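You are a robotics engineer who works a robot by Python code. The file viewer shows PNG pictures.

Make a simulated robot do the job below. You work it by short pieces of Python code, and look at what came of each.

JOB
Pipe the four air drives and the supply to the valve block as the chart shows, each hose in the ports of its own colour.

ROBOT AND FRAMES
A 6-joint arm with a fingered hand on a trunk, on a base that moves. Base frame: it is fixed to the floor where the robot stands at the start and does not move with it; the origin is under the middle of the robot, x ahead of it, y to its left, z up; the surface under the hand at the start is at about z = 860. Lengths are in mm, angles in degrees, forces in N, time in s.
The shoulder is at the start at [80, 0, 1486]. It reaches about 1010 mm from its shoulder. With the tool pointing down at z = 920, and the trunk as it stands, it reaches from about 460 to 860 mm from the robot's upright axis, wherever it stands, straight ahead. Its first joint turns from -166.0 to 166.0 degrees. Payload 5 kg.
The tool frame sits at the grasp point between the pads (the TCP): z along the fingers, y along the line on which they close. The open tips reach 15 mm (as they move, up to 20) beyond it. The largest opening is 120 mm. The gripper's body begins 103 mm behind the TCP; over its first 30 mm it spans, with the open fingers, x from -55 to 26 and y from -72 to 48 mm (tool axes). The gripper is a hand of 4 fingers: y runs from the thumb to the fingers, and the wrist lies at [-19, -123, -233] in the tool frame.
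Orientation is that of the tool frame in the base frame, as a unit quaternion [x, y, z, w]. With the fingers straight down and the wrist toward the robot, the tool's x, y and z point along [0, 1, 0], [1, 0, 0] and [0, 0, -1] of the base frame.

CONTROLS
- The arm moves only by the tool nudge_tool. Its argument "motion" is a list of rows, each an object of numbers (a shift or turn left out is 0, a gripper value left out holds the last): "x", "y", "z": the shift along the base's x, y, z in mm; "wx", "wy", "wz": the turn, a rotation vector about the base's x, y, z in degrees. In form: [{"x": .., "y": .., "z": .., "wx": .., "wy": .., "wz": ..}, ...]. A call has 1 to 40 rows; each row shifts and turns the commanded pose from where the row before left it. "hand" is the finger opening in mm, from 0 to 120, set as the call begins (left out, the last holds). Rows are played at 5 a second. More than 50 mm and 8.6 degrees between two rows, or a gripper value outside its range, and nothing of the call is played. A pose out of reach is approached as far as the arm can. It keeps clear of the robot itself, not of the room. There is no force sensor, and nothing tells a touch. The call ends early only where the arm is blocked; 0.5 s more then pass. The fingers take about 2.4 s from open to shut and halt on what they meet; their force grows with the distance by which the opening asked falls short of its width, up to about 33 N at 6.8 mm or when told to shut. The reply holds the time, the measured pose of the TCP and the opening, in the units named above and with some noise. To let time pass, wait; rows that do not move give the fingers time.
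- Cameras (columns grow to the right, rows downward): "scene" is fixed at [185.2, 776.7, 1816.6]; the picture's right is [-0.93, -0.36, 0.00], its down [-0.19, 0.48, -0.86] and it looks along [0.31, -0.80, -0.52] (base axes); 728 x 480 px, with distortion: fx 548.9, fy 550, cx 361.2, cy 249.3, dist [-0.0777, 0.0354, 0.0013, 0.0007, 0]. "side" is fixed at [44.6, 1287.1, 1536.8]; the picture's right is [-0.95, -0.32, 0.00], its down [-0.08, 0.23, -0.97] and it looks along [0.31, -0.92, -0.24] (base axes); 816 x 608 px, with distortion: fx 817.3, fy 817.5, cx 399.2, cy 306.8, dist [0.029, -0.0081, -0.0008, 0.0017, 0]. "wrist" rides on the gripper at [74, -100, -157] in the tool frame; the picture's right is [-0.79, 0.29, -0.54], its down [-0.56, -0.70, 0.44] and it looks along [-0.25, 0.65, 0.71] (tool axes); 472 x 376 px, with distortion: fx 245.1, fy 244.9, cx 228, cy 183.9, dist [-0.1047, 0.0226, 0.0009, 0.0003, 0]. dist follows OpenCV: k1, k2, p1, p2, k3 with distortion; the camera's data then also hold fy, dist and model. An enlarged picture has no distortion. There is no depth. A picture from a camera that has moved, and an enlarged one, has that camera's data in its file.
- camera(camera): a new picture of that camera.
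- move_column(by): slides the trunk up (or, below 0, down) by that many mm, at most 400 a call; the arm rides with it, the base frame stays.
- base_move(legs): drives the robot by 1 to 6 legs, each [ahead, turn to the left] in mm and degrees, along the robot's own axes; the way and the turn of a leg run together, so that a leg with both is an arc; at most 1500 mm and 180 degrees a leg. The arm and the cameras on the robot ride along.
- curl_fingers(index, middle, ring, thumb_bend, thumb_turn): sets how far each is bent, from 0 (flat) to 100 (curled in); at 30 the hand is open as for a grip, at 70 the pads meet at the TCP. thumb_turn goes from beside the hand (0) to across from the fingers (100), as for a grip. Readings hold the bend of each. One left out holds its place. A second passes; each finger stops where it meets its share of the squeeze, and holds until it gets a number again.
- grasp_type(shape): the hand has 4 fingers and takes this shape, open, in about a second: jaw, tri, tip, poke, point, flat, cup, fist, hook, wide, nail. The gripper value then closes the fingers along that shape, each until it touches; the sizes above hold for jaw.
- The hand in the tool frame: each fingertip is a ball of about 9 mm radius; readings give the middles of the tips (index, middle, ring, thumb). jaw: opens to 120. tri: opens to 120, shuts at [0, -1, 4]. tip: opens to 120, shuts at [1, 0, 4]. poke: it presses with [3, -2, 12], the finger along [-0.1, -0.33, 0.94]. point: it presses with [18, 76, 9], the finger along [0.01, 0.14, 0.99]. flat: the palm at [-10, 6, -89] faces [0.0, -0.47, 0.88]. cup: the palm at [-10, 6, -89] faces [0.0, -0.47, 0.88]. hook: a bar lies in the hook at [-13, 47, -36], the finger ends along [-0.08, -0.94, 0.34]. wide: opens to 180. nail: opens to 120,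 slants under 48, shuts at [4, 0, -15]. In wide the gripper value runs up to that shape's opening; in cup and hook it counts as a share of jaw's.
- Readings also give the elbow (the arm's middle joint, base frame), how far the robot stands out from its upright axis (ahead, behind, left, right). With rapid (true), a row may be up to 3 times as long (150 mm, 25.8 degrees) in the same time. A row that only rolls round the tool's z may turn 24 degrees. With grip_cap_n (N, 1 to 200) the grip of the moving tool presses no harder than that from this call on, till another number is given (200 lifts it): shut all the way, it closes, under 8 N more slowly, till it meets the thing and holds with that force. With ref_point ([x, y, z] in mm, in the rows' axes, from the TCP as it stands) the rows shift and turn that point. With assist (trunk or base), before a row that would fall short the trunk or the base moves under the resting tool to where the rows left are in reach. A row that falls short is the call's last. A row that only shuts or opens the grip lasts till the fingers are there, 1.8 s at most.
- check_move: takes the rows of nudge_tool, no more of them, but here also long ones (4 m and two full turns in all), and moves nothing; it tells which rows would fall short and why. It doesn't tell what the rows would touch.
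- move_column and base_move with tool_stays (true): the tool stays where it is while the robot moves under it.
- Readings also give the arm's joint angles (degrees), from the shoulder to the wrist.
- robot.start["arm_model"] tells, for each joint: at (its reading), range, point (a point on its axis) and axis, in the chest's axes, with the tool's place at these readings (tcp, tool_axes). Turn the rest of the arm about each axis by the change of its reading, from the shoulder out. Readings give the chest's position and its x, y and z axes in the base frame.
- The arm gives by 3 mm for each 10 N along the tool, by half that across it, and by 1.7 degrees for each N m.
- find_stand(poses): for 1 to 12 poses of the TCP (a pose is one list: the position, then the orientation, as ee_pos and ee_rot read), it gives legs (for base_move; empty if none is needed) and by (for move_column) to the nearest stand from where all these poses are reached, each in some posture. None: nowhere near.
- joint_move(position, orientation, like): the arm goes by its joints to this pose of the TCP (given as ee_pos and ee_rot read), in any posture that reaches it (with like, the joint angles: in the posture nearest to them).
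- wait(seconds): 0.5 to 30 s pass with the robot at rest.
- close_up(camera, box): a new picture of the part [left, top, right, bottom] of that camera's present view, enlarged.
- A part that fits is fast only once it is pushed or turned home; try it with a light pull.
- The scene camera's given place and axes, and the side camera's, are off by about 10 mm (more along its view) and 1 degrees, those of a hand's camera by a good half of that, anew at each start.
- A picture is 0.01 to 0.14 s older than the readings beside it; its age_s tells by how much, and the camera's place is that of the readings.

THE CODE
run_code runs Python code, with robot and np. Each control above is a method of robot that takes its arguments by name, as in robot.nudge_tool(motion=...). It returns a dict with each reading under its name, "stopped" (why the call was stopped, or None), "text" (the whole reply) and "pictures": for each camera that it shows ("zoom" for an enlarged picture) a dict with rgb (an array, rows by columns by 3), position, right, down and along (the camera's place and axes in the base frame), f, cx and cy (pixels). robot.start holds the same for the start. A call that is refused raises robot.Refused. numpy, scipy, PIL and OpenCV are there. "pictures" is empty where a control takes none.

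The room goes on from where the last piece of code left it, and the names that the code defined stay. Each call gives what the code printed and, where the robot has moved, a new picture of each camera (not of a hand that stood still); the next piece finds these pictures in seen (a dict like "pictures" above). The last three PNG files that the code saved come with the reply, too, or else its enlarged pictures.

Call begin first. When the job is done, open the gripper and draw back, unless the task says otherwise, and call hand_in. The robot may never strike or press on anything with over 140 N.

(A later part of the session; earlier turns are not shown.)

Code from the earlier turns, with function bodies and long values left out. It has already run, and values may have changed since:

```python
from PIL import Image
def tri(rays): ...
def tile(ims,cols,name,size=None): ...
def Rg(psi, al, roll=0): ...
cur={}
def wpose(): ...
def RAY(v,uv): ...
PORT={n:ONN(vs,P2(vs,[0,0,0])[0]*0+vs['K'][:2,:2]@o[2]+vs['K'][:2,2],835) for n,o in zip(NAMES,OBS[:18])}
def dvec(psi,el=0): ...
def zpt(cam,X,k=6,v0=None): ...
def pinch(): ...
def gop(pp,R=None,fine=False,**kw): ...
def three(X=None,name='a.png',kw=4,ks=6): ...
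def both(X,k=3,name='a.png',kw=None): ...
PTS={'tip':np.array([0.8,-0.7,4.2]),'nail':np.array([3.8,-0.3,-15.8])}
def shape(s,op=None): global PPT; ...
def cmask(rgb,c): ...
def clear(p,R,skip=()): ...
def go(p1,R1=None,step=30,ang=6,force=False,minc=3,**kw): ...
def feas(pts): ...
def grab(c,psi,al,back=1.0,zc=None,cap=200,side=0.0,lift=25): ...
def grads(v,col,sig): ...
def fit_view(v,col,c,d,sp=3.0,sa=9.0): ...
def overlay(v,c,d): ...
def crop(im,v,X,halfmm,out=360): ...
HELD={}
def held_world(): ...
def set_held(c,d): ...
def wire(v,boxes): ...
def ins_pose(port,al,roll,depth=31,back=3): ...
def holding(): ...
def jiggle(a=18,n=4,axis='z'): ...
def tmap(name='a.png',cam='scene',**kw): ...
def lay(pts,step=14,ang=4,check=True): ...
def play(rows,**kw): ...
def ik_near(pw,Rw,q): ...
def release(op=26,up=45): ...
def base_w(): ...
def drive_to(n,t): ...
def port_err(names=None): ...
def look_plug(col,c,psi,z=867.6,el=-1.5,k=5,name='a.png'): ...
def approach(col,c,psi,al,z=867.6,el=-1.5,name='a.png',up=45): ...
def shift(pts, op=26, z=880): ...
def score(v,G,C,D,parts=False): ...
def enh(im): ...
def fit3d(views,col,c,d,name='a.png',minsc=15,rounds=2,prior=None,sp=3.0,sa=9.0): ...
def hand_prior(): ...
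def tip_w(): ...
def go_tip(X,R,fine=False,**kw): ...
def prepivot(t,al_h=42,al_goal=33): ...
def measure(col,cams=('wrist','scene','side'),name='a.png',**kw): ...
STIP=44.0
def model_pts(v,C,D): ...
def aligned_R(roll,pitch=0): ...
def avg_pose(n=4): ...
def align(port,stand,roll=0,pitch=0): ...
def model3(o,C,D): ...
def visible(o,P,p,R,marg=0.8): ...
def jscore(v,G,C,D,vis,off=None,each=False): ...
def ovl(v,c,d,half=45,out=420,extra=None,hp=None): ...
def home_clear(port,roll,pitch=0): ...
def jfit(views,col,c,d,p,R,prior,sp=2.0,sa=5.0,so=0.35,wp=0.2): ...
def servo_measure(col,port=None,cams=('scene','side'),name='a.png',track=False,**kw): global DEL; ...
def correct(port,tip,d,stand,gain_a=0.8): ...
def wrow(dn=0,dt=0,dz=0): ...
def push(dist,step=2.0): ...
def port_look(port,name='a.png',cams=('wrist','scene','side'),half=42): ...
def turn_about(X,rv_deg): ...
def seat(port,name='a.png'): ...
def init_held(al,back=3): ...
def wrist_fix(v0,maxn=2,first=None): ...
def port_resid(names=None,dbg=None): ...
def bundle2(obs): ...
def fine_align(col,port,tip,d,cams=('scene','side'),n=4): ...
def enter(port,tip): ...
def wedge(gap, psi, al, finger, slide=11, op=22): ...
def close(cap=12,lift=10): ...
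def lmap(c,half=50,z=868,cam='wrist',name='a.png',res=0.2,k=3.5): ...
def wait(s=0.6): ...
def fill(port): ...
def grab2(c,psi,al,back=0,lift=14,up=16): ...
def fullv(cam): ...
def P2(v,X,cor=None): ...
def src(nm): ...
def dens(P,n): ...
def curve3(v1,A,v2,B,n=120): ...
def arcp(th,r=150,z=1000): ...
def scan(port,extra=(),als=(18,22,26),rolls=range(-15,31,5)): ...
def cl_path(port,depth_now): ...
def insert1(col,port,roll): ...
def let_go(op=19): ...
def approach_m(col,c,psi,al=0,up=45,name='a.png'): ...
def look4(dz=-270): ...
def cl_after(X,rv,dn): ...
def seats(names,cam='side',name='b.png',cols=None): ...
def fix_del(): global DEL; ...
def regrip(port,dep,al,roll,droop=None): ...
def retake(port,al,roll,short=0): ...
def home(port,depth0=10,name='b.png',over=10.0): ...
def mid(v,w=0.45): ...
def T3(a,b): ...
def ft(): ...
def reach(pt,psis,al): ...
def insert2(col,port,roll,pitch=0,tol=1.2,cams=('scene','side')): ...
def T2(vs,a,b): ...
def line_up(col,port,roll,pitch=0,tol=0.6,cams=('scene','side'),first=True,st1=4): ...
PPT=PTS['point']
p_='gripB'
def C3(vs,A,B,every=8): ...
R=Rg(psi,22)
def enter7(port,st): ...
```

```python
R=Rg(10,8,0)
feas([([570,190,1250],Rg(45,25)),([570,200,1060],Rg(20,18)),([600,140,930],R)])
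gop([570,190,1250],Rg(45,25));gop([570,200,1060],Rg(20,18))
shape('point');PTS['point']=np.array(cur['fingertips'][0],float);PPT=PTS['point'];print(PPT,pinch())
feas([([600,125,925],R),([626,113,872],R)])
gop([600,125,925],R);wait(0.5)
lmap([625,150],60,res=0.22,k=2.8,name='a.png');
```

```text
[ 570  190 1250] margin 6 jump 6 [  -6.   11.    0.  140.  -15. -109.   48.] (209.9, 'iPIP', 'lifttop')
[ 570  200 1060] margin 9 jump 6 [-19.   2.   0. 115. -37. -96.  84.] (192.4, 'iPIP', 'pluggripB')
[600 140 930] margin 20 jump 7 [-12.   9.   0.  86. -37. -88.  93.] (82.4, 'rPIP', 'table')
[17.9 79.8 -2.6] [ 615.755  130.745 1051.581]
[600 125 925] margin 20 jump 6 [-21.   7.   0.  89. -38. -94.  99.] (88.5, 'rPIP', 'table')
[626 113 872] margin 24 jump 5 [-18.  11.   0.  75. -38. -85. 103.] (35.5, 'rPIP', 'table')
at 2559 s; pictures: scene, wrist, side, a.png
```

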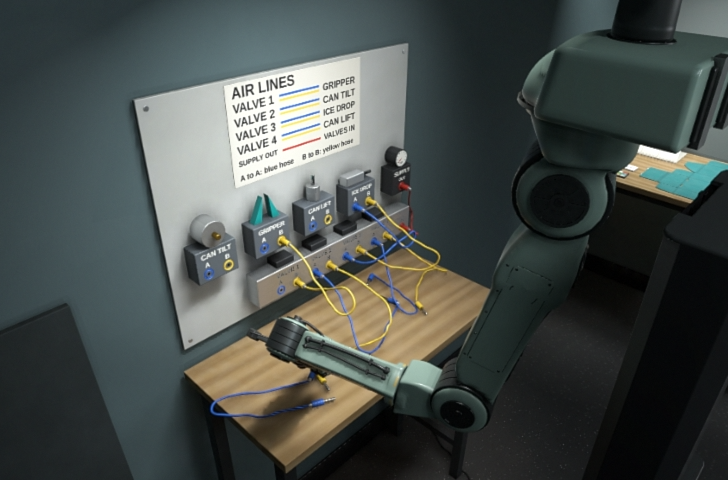

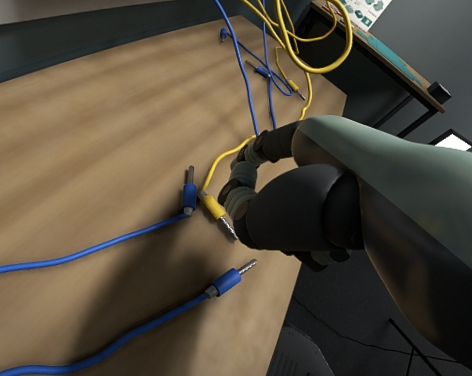

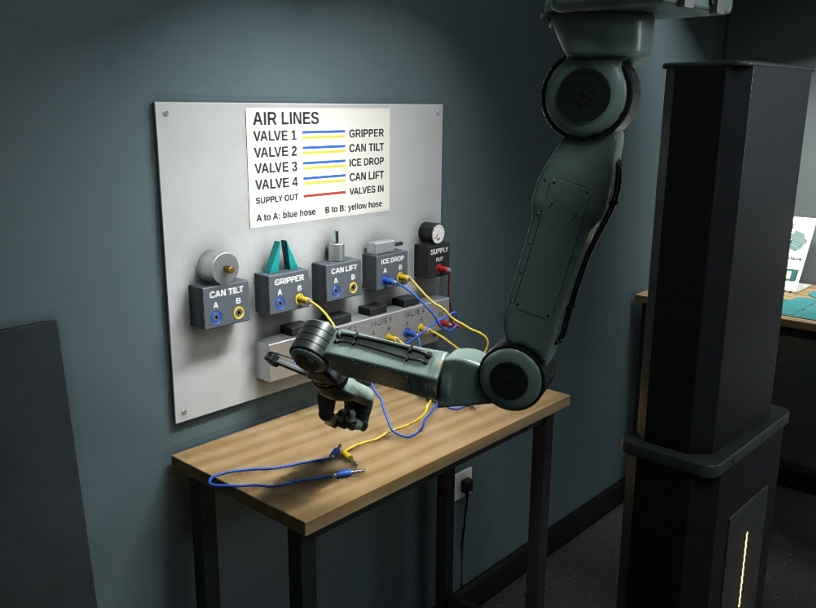

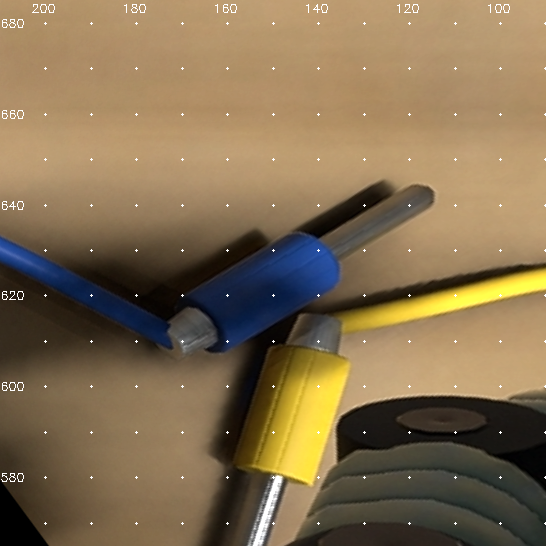

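```python
gop([625,118,895],R,fine=True);gop([625,118,871],R,step=5,fine=True)
h=np.array([611,171.])
lay([(np.r_[h+52*dvec(a)[:2],870.5],R) for a in (-62,-50,-38,-26)],step=4);wait(0.3)
gop(pinch()+[-2,-5,40],step=8);wait(0.5)
lmap([635,160],60,res=0.22,k=2.8,name='a.png');
```

```text
at 2571 s; pictures: scene, wrist, side, a.png
```

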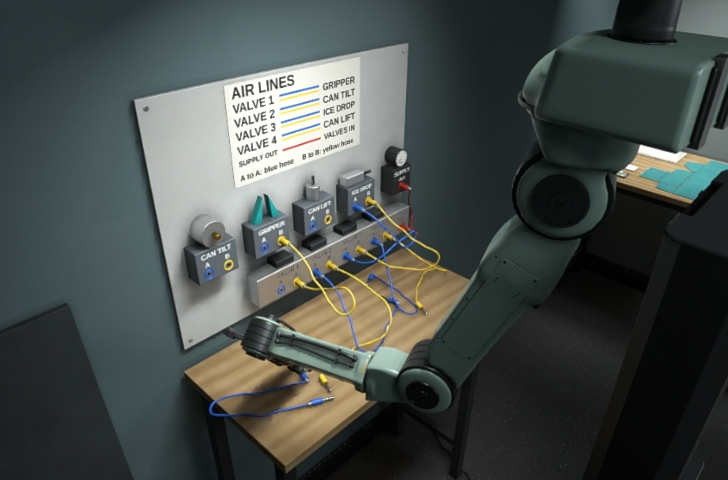

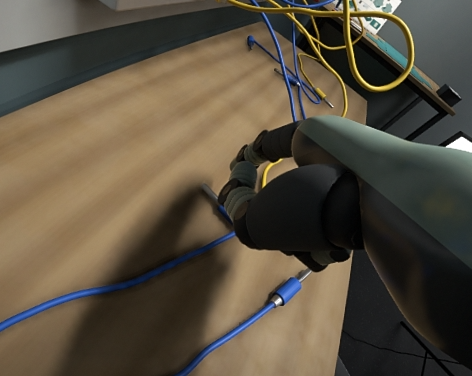

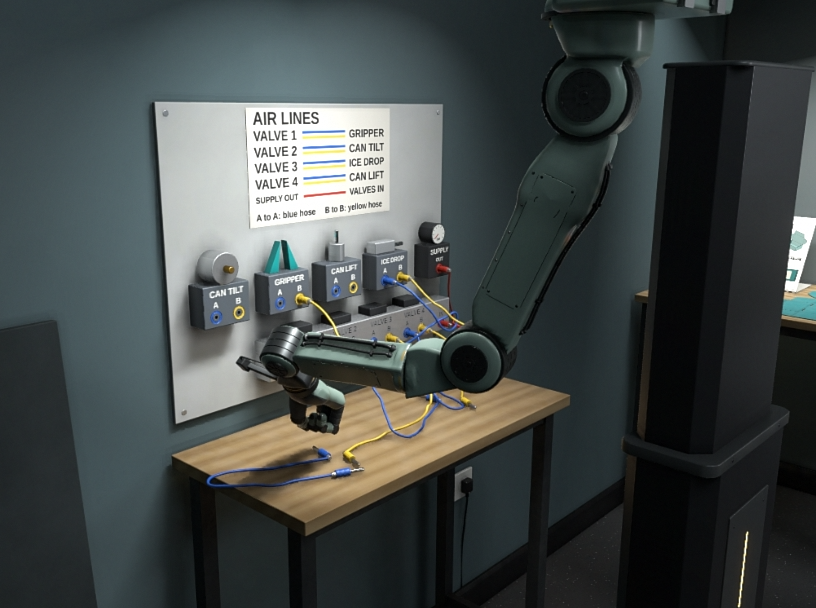

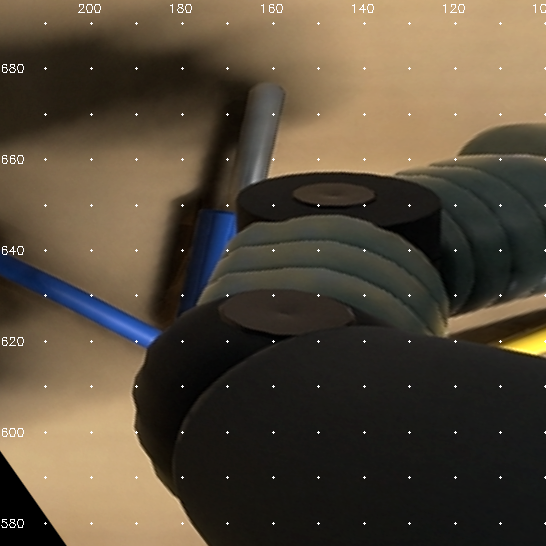

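```python
gop([603,189,900],R,fine=True);gop([603,189,870.3],R,step=5,fine=True)
gop([650,189,870.3],R,step=4);wait(0.3)
gop(pinch()+[-6,0,0],step=4)
gop(pinch()+[-25,-10,45],step=8);wait(0.8)
lmap([665,175],70,res=0.25,k=2.6,name='a.png');
```

```text
at 2583 s; pictures: scene, wrist, side, a.png
```

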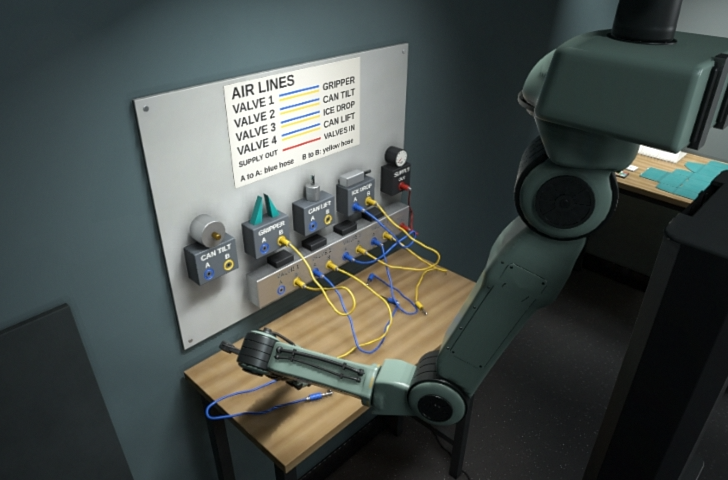

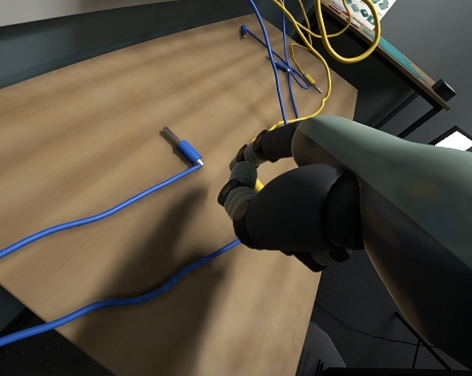

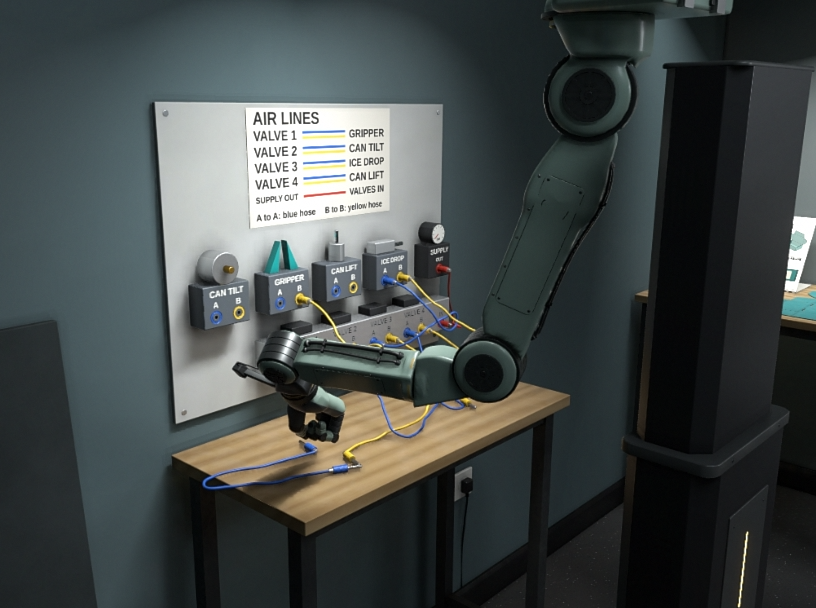

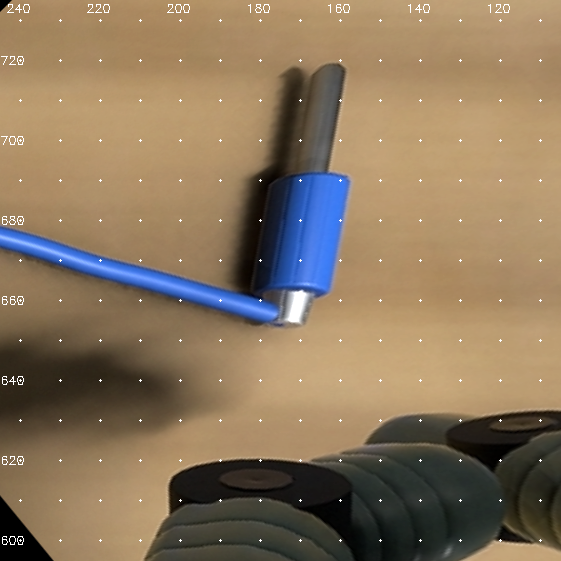

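```python
gop(pinch()+[0,0,60])
shape('nail',26)
col='b';p_='V1A'
c,psi=approach(col,[676,169],-12,20)
grab(c,psi-7,20,back=2,lift=22);init_held(20,2)
three(name='b.png');
```

```text
opening 26.5 [4.4, 22.1, -14.6] [2.6, -23.5, -16.6]
plug [674.2 168.5 867.6 -11.8  -1.5] err 0.27
down [ 1.6  3.7 -0.6]
closed 8.2 [6.7, 10.5, -15.9] [3.7, -15.8, -16.8]
lifted 7.0 [4.6, 10.6, -15.4] [3.2, -15.7, -17.1]
at 2599 s; pictures: scene, wrist, side, a.png, b.png
```

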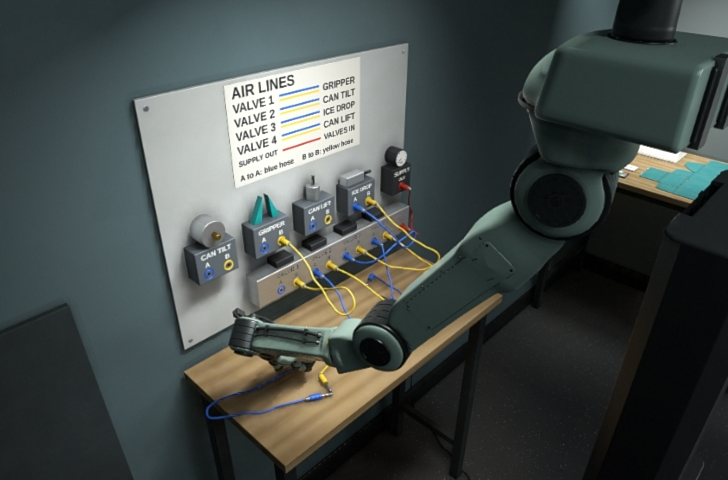

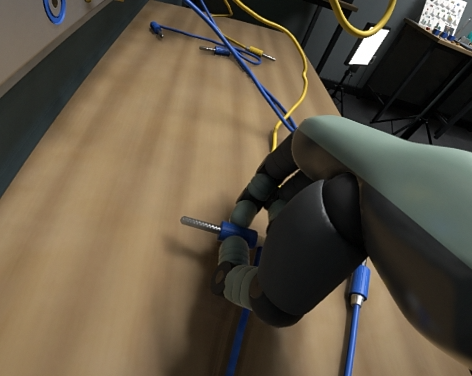

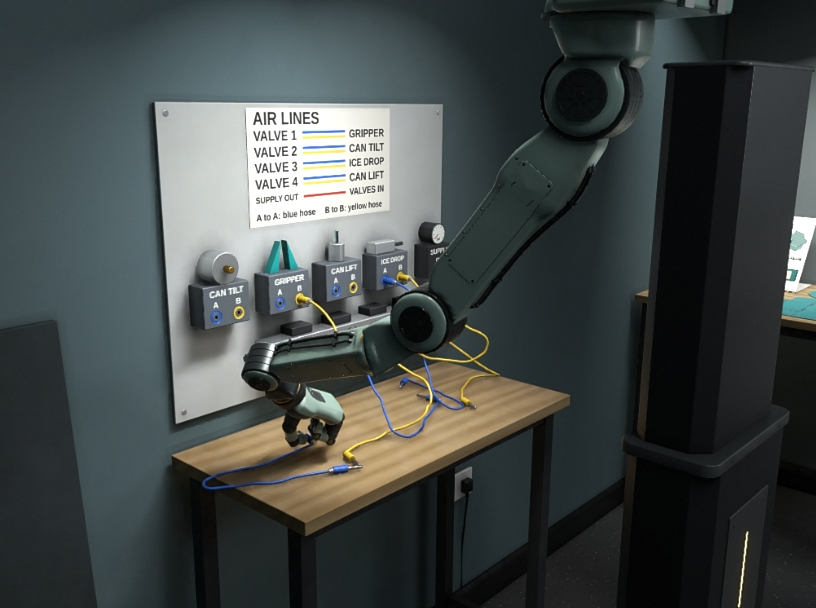

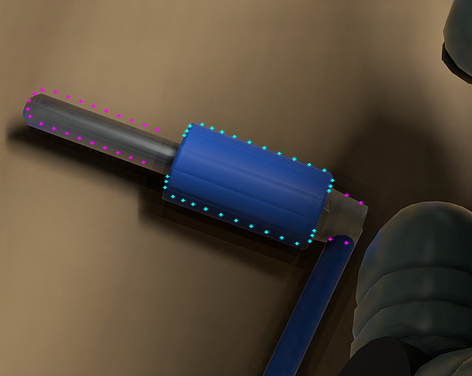

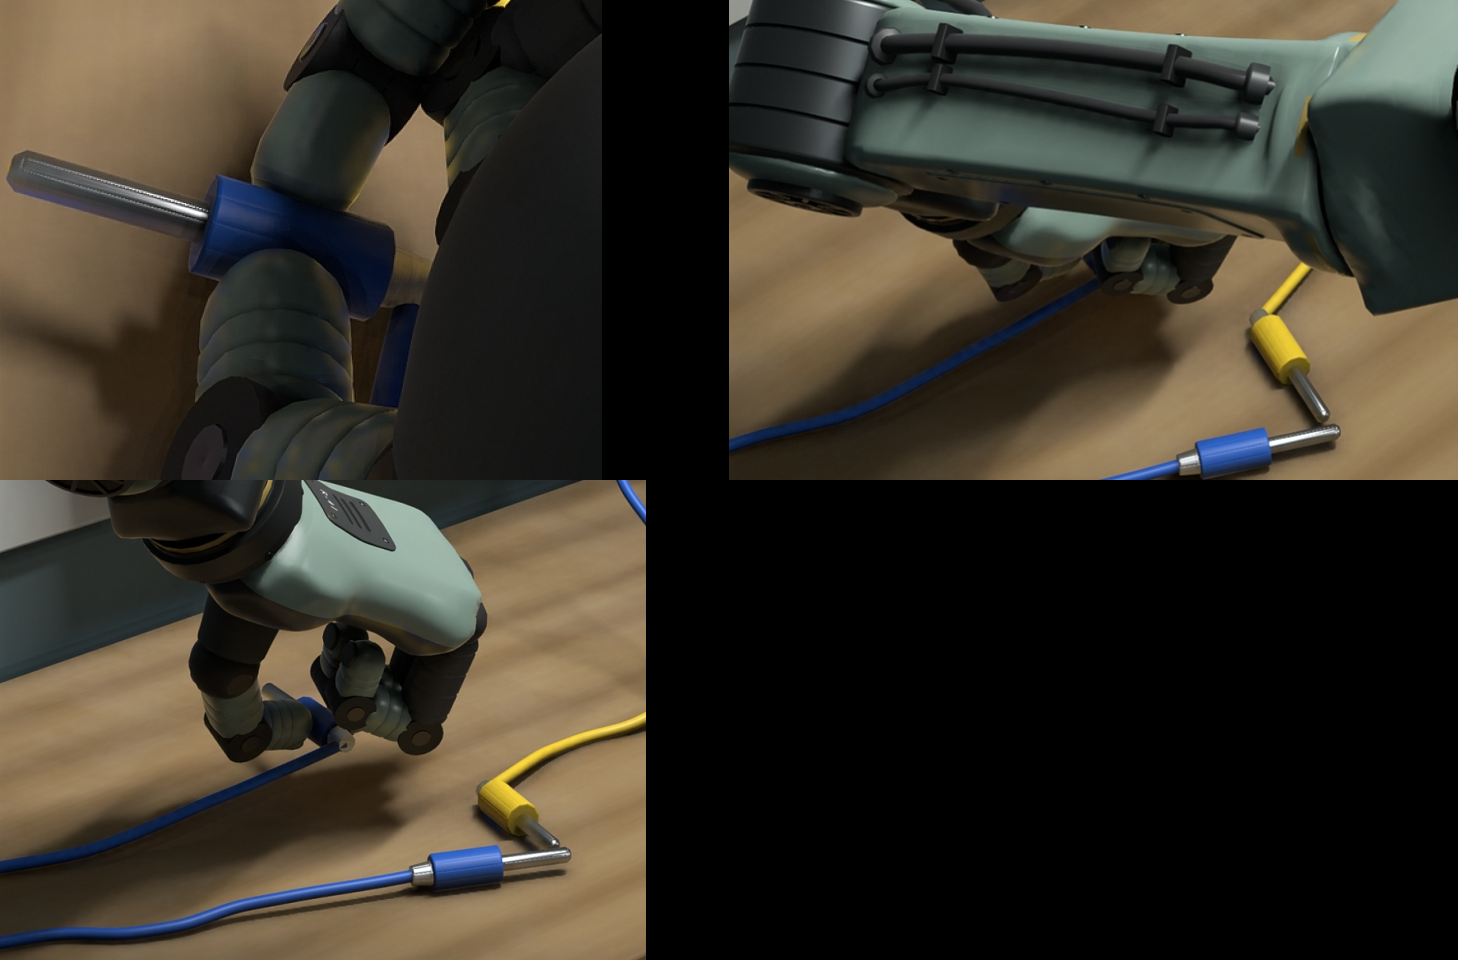

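```python
P=[([665,215,980],Rg(0,22)),([630,260,1150],Rg(15,40)),([610,255,1300],Rg(25,65)),([625,250,1400],Rg(30,80)),([660,250,1470],Rg(30,85))]
feas(P+[([790,250,1430],Rg(30,85))]);lay(P,step=9);wait(2);print(cur['opening'])
vs=both([680,240,960],3,'a.png')
```

```text
[665 215 980] margin 25 jump 11 [-21.  17.   0.  79. -42. -90. 114.] (55.2, 'rPIP', 'table')
[ 630  260 1150] margin 24 jump 7 [-26.   7.   0. 116. -43. -90. 101.] (136.7, 'cam-1-11', 'tilt')
[ 610  255 1300] margin 10 jump 4 [-22.   1.   0. 137. -35. -75.  98.] (169.0, 'iPIP', 'shaft')
[ 625  250 1400] margin 5 jump 3 [-16.   6.   0. 142. -24. -68.  97.] (202.3, 'rPIP', 'shaft')
[ 660  250 1470] margin 6 jump 4 [-14.  17.   0. 139. -22. -72.  96.] (189.2, 'iPIP', 'panel')
[ 790  250 1430] margin 12 jump 5 [-11.  24.   0. 115. -21. -55. 100.] (59.2, 'iPIP', 'panel')
7.0
at 2617 s; pictures: scene, wrist, side, a.png
```

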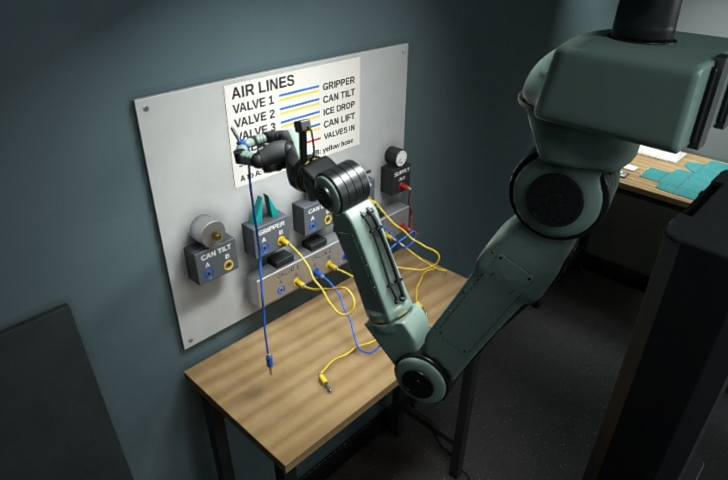

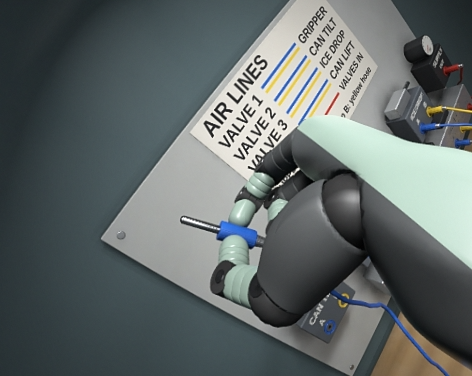

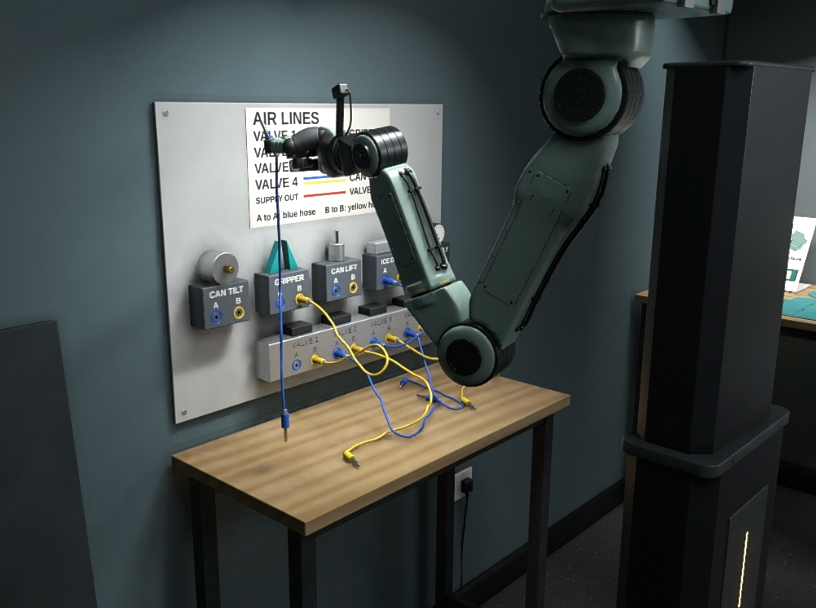

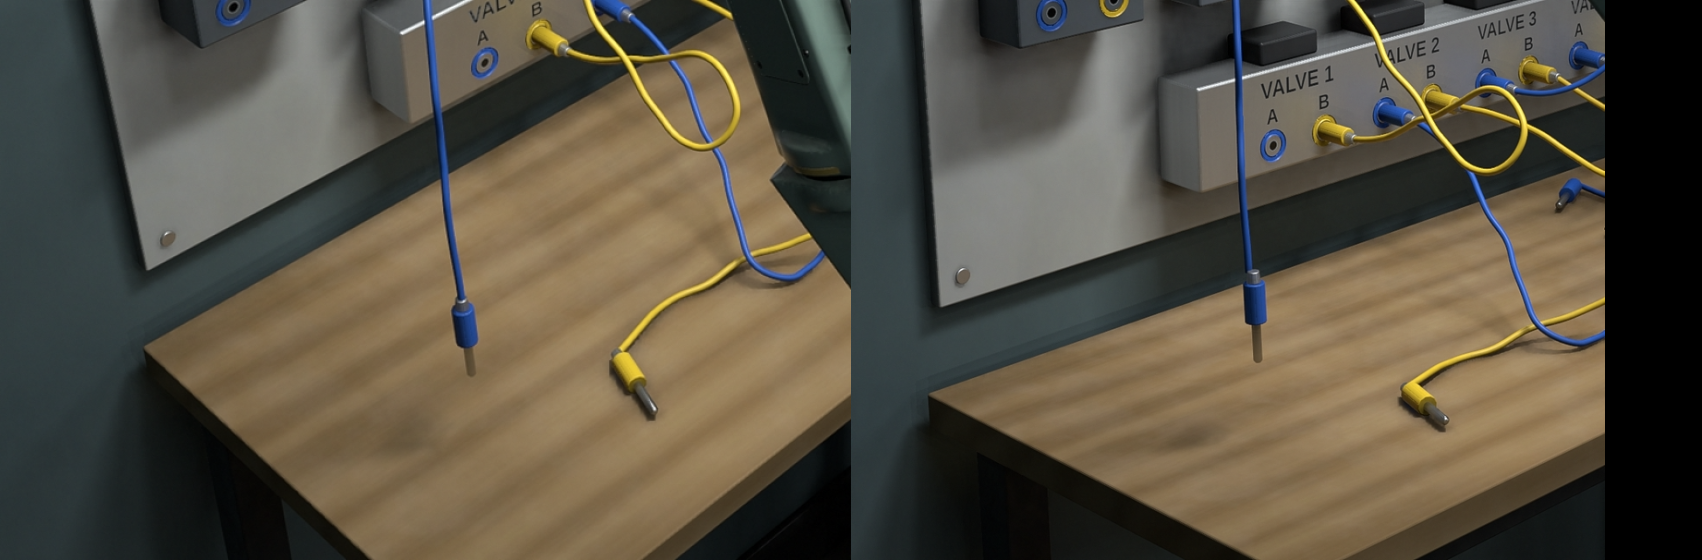

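```python
X,e=T2(vs,(471,376),(1257,362));off=pinch()-X;print(X,e,off)
g=np.array([762,232,860])+off
P=[(g+[0,0,12],Rg(30,85)),(g+[-6,0,-3],Rg(30,85)),(g+[-70,-10,-16],Rg(30,85)),(g+[-140,-25,-70],Rg(25,78)),([580,185,1230],Rg(15,58)),([580,165,1130],Rg(8,40))]
feas(P);lay(P[:1],step=7);wait(2);lay(P[1:],step=6);wait(0.5)
vs=both([660,200,930],3,'a.png')
```

```text
[621. 259. 921.] [3. 3.] [ 40.999  -8.383 548.991]
[ 803.  224. 1421.] margin 12 jump 5 [ -7.  24.   0. 112. -17. -52.  98.] (46.2, 'iPIP', 'panel')
[ 797.  224. 1406.] margin 34 jump 2 [ -7.  22.   0. 113. -17. -51.  99.] (52.2, 'iPIP', 'panel')
[ 733.  214. 1393.] margin 23 jump 4 [ -7.  14.   0. 124. -16. -53.  98.] (73.5, 'iPIP', 'panel')
[ 663.  199. 1339.] margin 15 jump 3 [ -9.   3.   0. 132. -24. -58. 100.] (134.0, 'rPIP', 'griptop')
[ 580  185 1230] margin 11 jump 4 [-18.  -7.   0. 136. -40. -76. 103.] (186.0, 'iPIP', 'griptop')
[ 580  165 1130] margin 12 jump 4 [-18.  -3.   0. 124. -42. -87. 101.] (203.2, 'iPIP', 'pluggripB')
at 2642 s; pictures: scene, wrist, side, a.png
```

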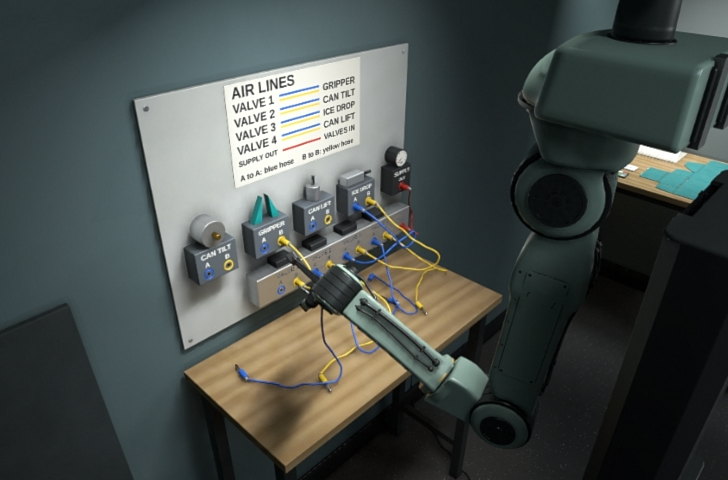

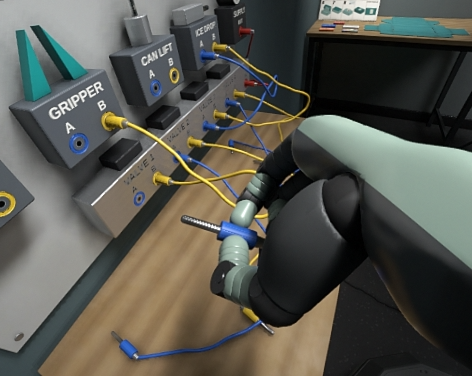

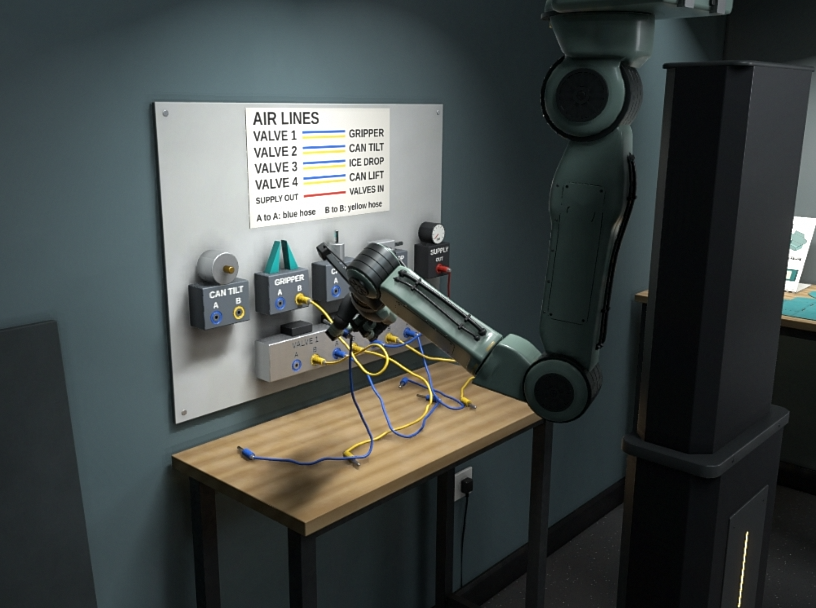

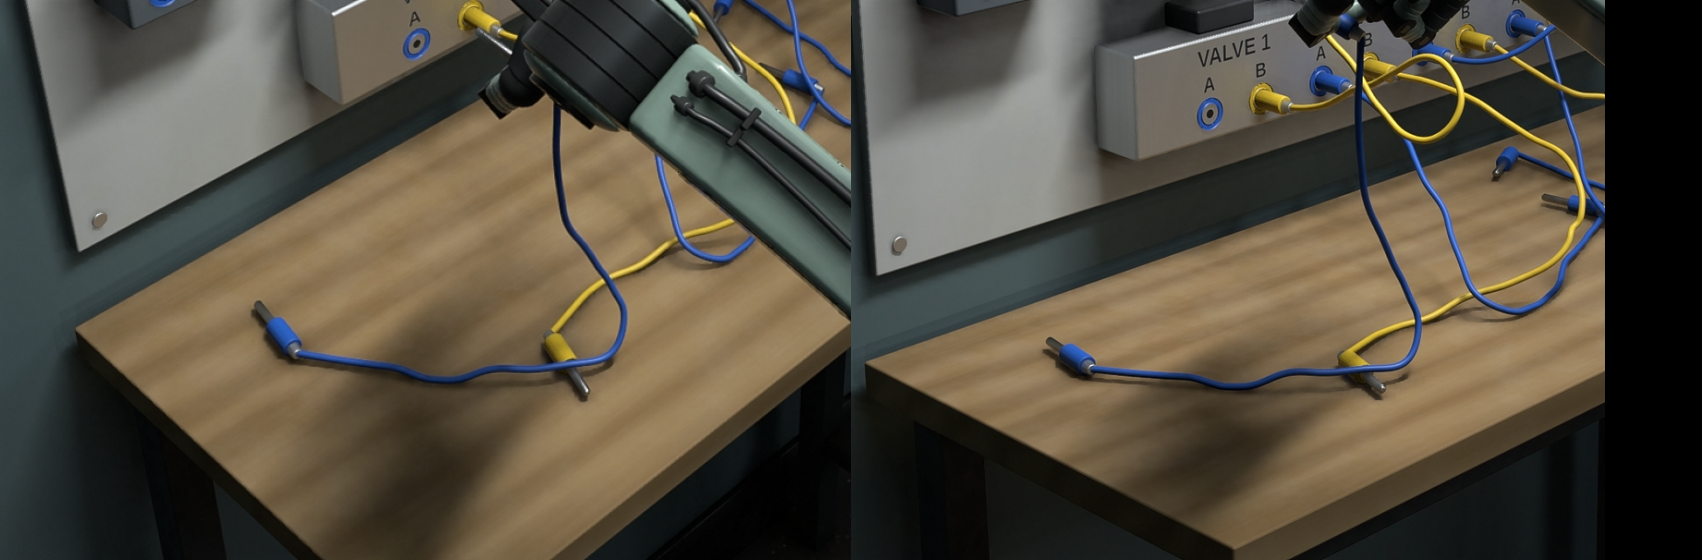

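```python
lay([([650,150,1040],Rg(5,26,0))],step=7)
go_tip(PORT[p_]+[-50,35,0],Rg(10,22,0),step=7);wait(0.8)
tip,d,vv=servo_measure(col,p_,sp=2.5,sa=8);print(cur['opening'])
for roll in (-30,-34,-38):
    R=aligned_R(roll,0)
    pts=[PORT[p_]+[dd,0,0]-R@(HELD['c']+HELD['d']*STIP)+R@PPT for dd in (-40,0,33)]
    feas([(x,R) for x in pts])
```

```text
del [-0.  -0.4  0.3] ['V1A'] [('wr', 58, 0.49), ('sc', 10, 0.26), ('si', 27, 0.37)] off [ 0.1 -0.8  6.7] al 33.0 yaw 1.2
  tip-port [-50.7  31.9 -11.4] dir t 8.8 z -11.3
7.8
[727.  82. 996.] margin 36 jump 7 [-13.  20.   0.  60. -76. -72. 124.] (60.4, 'iPIP', 'plugV1B')
[767.  82. 996.] margin 42 jump 7 [-12.  28.   0.  47. -78. -70. 129.] (50.5, 'iPIP', 'plugV1B')
[800.  82. 996.] margin 28 jump 10 [-11.  38.   0.  30. -81. -68. 137.] (18.8, 'iPIP', 'valve')
[727.  82. 996.] margin 36 jump 8 [-13.  21.   0.  55. -80. -73. 127.] (60.8, 'iPIP', 'plugV1B')
[767.  82. 996.] margin 39 jump 8 [-12.  30.   0.  41. -82. -71. 133.] (51.8, 'iPIP', 'valve')
[800.  82. 996.] margin -99 jump 999 [-12.  35.   0.  33. -84. -70. 137.] (18.8, 'iPIP', 'valve')
[727.  83. 996.] margin 36 jump 7 [-14.  23.   0.  51. -85. -74. 130.] (60.6, 'iPIP', 'plugV1B')
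[767.  83. 996.] margin 32 jump 9 [-13.  32.   0.  34. -87. -72. 137.] (51.8, 'iPIP', 'valve')
[800.  83. 996.] margin -99 jump 999 [-12.  39.   0.  21. -89. -72. 144.] (18.8, 'iPIP', 'valve')
at 2650 s; pictures: scene, wrist, side, a.png
```

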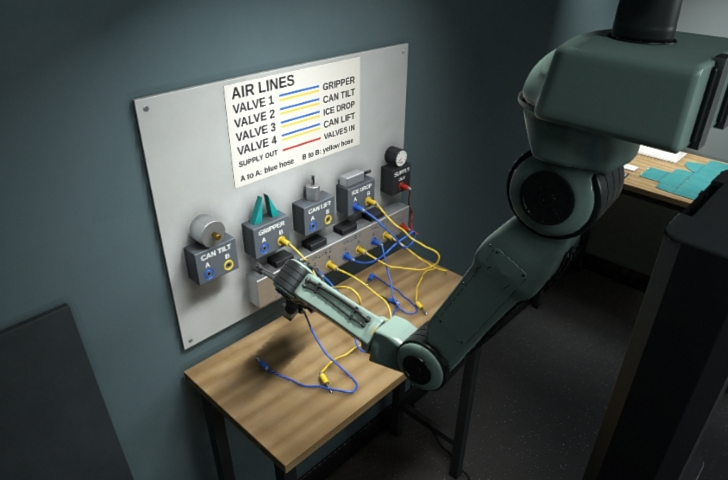

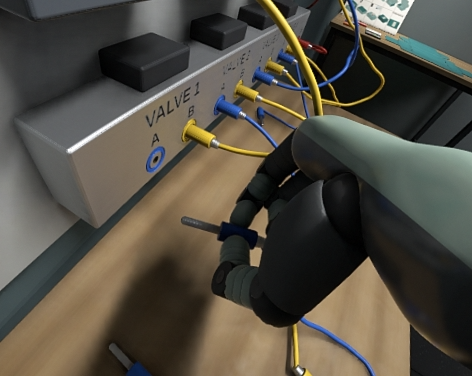

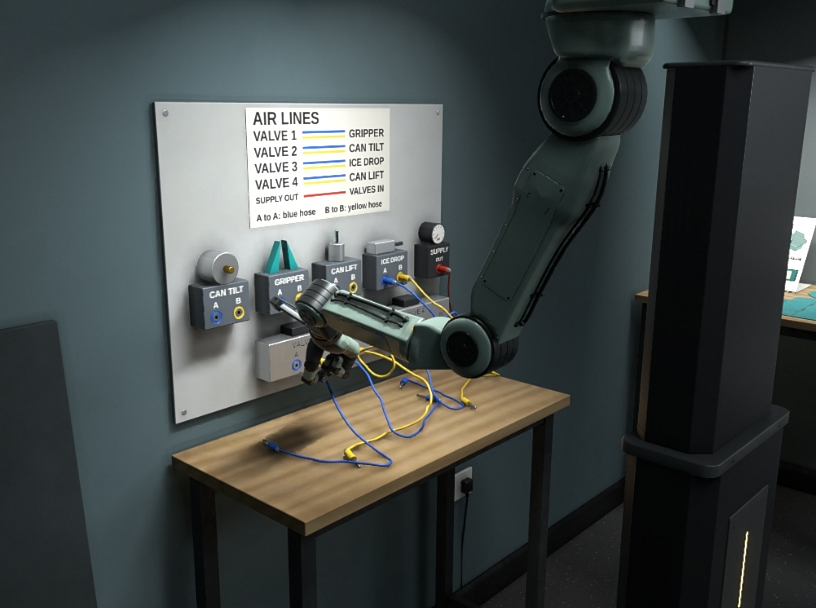

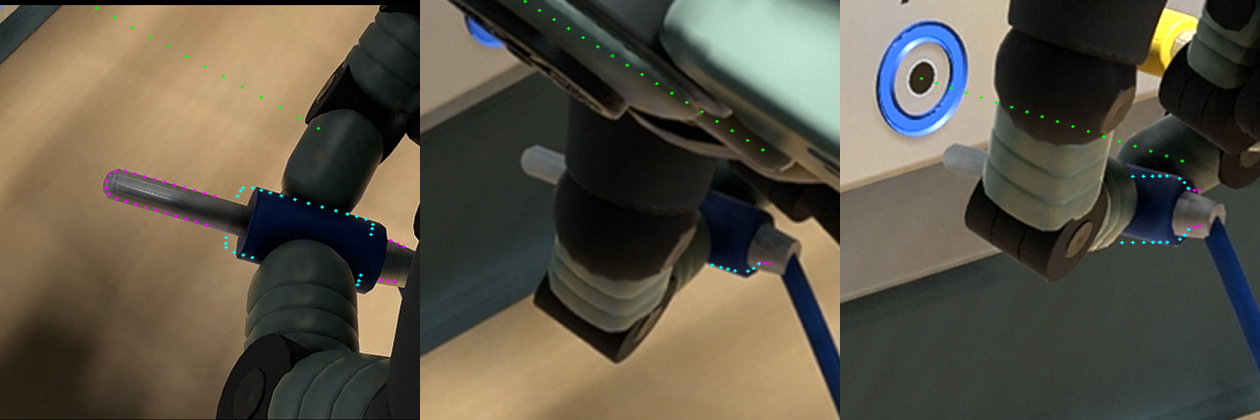

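```python
init_held(20,-2)
tip,d,vv=servo_measure(col,p_,sp=2.0,sa=5)
tip,d,vv=servo_measure(col,p_,sp=1.5,sa=3)
```

```text
del [-0.  -0.4  0.3] ['V1A'] [('wr', 58, 0.54), ('sc', 11, 0.41), ('si', 30, 0.14)] off [-0.9 -1.8  5. ] al 24.7 yaw -3.2
  tip-port [-52.3  36.1  -3.9] dir t 13.4 z -3.0
del [-0.  -0.4  0.3] ['V1A'] [('wr', 58, 0.5), ('sc', 10, 0.2), ('si', 27, 0.32)] off [-0.4 -0.5  7.2] al 31.8 yaw 0.7
  tip-port [-50.8  32.  -11.2] dir t 9.3 z -10.1
at 2650 s; pictures: a.png
```

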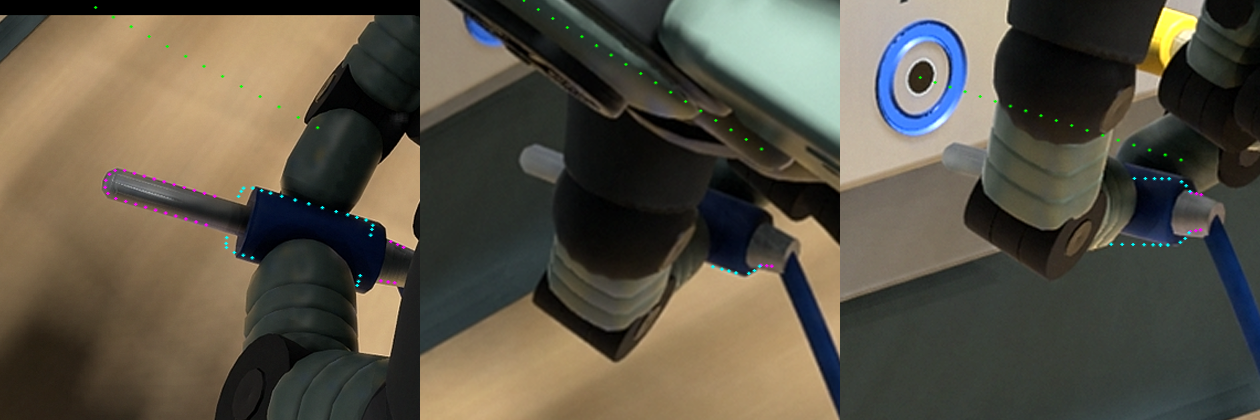

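```python
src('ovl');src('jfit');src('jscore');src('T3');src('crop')
X=pinch()+[10,0,-5]
vs=[zpt('wrist',X,3.2),zpt('scene',X,6),zpt('side',X,6)]
ims=[]
for v in vs:
    u=P2(v,X)[0];f=3 if v is not vs[0] else 1.5;w=int(600/f/2)
    x0,y0=int(u[0])-w,int(u[1])-w;im=np.asarray(Image.fromarray(enh(v['rgb'])).crop((x0,y0,x0+2*w,y0+2*w)).resize((600,600),Image.BICUBIC));ims.append(im);v['crop']=(x0,y0,f)
tile(ims,3,'a.png',600)
```

```text
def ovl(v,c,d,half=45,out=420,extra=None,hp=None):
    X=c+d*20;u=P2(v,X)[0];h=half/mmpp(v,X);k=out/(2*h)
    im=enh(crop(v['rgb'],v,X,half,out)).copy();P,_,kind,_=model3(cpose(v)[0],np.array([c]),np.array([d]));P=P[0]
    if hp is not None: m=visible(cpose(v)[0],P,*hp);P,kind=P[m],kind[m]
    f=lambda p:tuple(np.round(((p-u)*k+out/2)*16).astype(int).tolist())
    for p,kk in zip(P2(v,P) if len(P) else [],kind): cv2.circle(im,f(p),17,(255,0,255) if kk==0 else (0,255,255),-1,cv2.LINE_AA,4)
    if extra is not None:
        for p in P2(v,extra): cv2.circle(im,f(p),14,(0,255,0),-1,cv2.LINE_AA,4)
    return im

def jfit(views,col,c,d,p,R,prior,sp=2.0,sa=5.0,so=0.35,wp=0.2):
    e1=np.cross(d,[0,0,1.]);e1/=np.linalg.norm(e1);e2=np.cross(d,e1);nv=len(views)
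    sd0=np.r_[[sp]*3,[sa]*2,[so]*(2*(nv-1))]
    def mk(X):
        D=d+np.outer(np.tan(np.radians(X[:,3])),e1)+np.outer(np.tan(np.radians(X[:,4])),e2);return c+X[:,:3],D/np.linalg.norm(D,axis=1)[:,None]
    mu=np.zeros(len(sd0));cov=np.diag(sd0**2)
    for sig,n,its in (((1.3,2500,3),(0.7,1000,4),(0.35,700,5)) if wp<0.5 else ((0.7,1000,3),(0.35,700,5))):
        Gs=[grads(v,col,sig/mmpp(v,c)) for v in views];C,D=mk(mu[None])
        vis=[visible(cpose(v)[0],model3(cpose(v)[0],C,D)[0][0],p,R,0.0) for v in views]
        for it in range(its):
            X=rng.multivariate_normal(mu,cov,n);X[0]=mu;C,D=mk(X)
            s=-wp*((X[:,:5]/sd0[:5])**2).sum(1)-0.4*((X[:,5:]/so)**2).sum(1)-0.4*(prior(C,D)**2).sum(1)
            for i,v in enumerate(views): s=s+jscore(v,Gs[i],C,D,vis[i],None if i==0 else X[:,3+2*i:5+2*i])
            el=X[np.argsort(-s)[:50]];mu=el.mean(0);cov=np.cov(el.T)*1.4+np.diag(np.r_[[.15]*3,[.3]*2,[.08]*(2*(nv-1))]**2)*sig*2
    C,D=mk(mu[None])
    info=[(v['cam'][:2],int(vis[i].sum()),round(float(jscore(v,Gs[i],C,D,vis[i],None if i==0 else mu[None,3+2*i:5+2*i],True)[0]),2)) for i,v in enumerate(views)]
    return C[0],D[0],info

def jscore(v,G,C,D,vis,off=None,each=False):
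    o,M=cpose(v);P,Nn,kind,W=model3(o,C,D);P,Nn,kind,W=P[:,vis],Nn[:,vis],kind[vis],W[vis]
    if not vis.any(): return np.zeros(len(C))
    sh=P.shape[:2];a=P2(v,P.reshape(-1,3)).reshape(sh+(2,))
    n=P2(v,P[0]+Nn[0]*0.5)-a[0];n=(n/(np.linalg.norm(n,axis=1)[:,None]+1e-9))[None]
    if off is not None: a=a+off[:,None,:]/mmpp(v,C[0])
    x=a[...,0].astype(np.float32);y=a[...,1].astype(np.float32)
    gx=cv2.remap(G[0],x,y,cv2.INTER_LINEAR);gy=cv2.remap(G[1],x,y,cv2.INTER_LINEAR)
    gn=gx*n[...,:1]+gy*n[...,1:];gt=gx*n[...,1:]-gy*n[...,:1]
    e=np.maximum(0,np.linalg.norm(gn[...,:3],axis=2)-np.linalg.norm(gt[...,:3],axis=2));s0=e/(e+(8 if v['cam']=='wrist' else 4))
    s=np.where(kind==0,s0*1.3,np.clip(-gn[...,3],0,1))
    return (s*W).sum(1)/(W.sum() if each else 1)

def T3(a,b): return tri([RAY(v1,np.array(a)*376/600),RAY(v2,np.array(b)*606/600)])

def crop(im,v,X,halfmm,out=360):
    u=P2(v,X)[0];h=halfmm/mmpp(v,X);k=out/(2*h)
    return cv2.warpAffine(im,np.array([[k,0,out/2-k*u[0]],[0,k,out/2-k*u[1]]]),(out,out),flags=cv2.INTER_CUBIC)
at 2650 s; pictures: a.png
```

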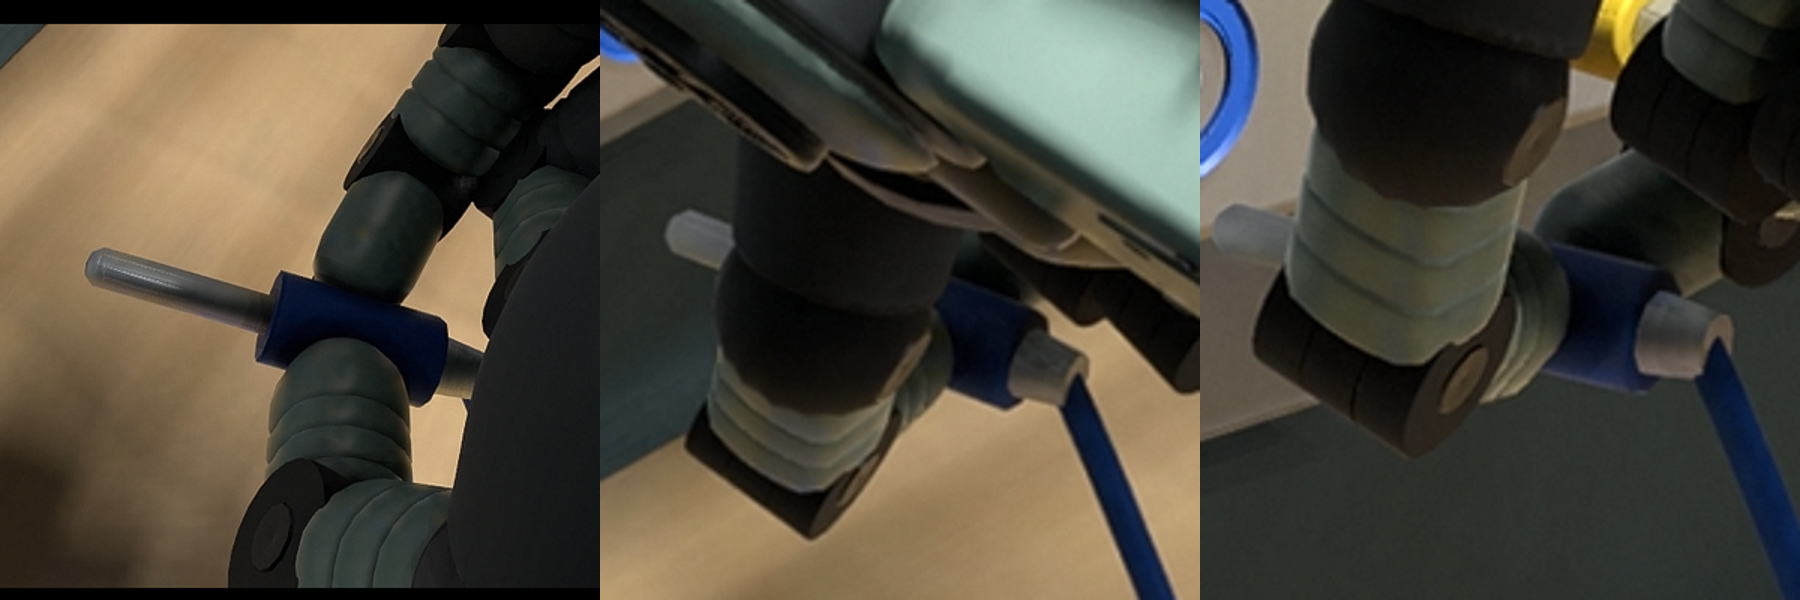

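```python
def CR(v,u,i):
    x0,y0,f=v['crop'];return RAY(v,(x0+(u[0]-600*i+0.5)/f-0.5,y0+(u[1]+0.5)/f-0.5))
A,ea=tri([CR(vs[0],(88,266),0),CR(vs[1],(672,230),1),CR(vs[2],(1221,233),2)])
B,eb=tri([CR(vs[0],(436,358),0),CR(vs[1],(1028,360),1),CR(vs[2],(1654,330),2)])
print(A,ea,B,eb,np.linalg.norm(A-B))
p,R=wpose();d=(A-B)/np.linalg.norm(A-B);D=R.T@d;c=(A-d*43.5+B+d*14)/2
print('al',np.degrees(np.arctan2(D[2],D[0])),'yaw',np.degrees(np.arcsin(D[1])),R.T@(c-p)-PPT)
HELD['c']=R.T@(c-p);HELD['d']=D
tip,d,vv=servo_measure(col,p_,track=True)
```

```text
[759.697 120.714 994.599] [0.40703365735525615, 0.35704788407364524, 0.25695600296491694] [705.435 101.986 990.436] [0.0021891185905085157, 0.2958103954331536, 0.2967142001212441] 57.55296746194319
al 17.513805063955754 yaw -8.839031996676448 [-1.045 -2.268  2.415]
del [-0.  -0.4  0.3] ['V1A'] [('wr', 58, 0.5), ('sc', 16, 0.63), ('si', 32, 0.42)] off [-1.1 -2.4  2.8] al 17.0 yaw -8.4
  tip-port [-54.6  40.4   3.9] dir t 18.6 z 4.7
at 2650 s; pictures: a.png
```

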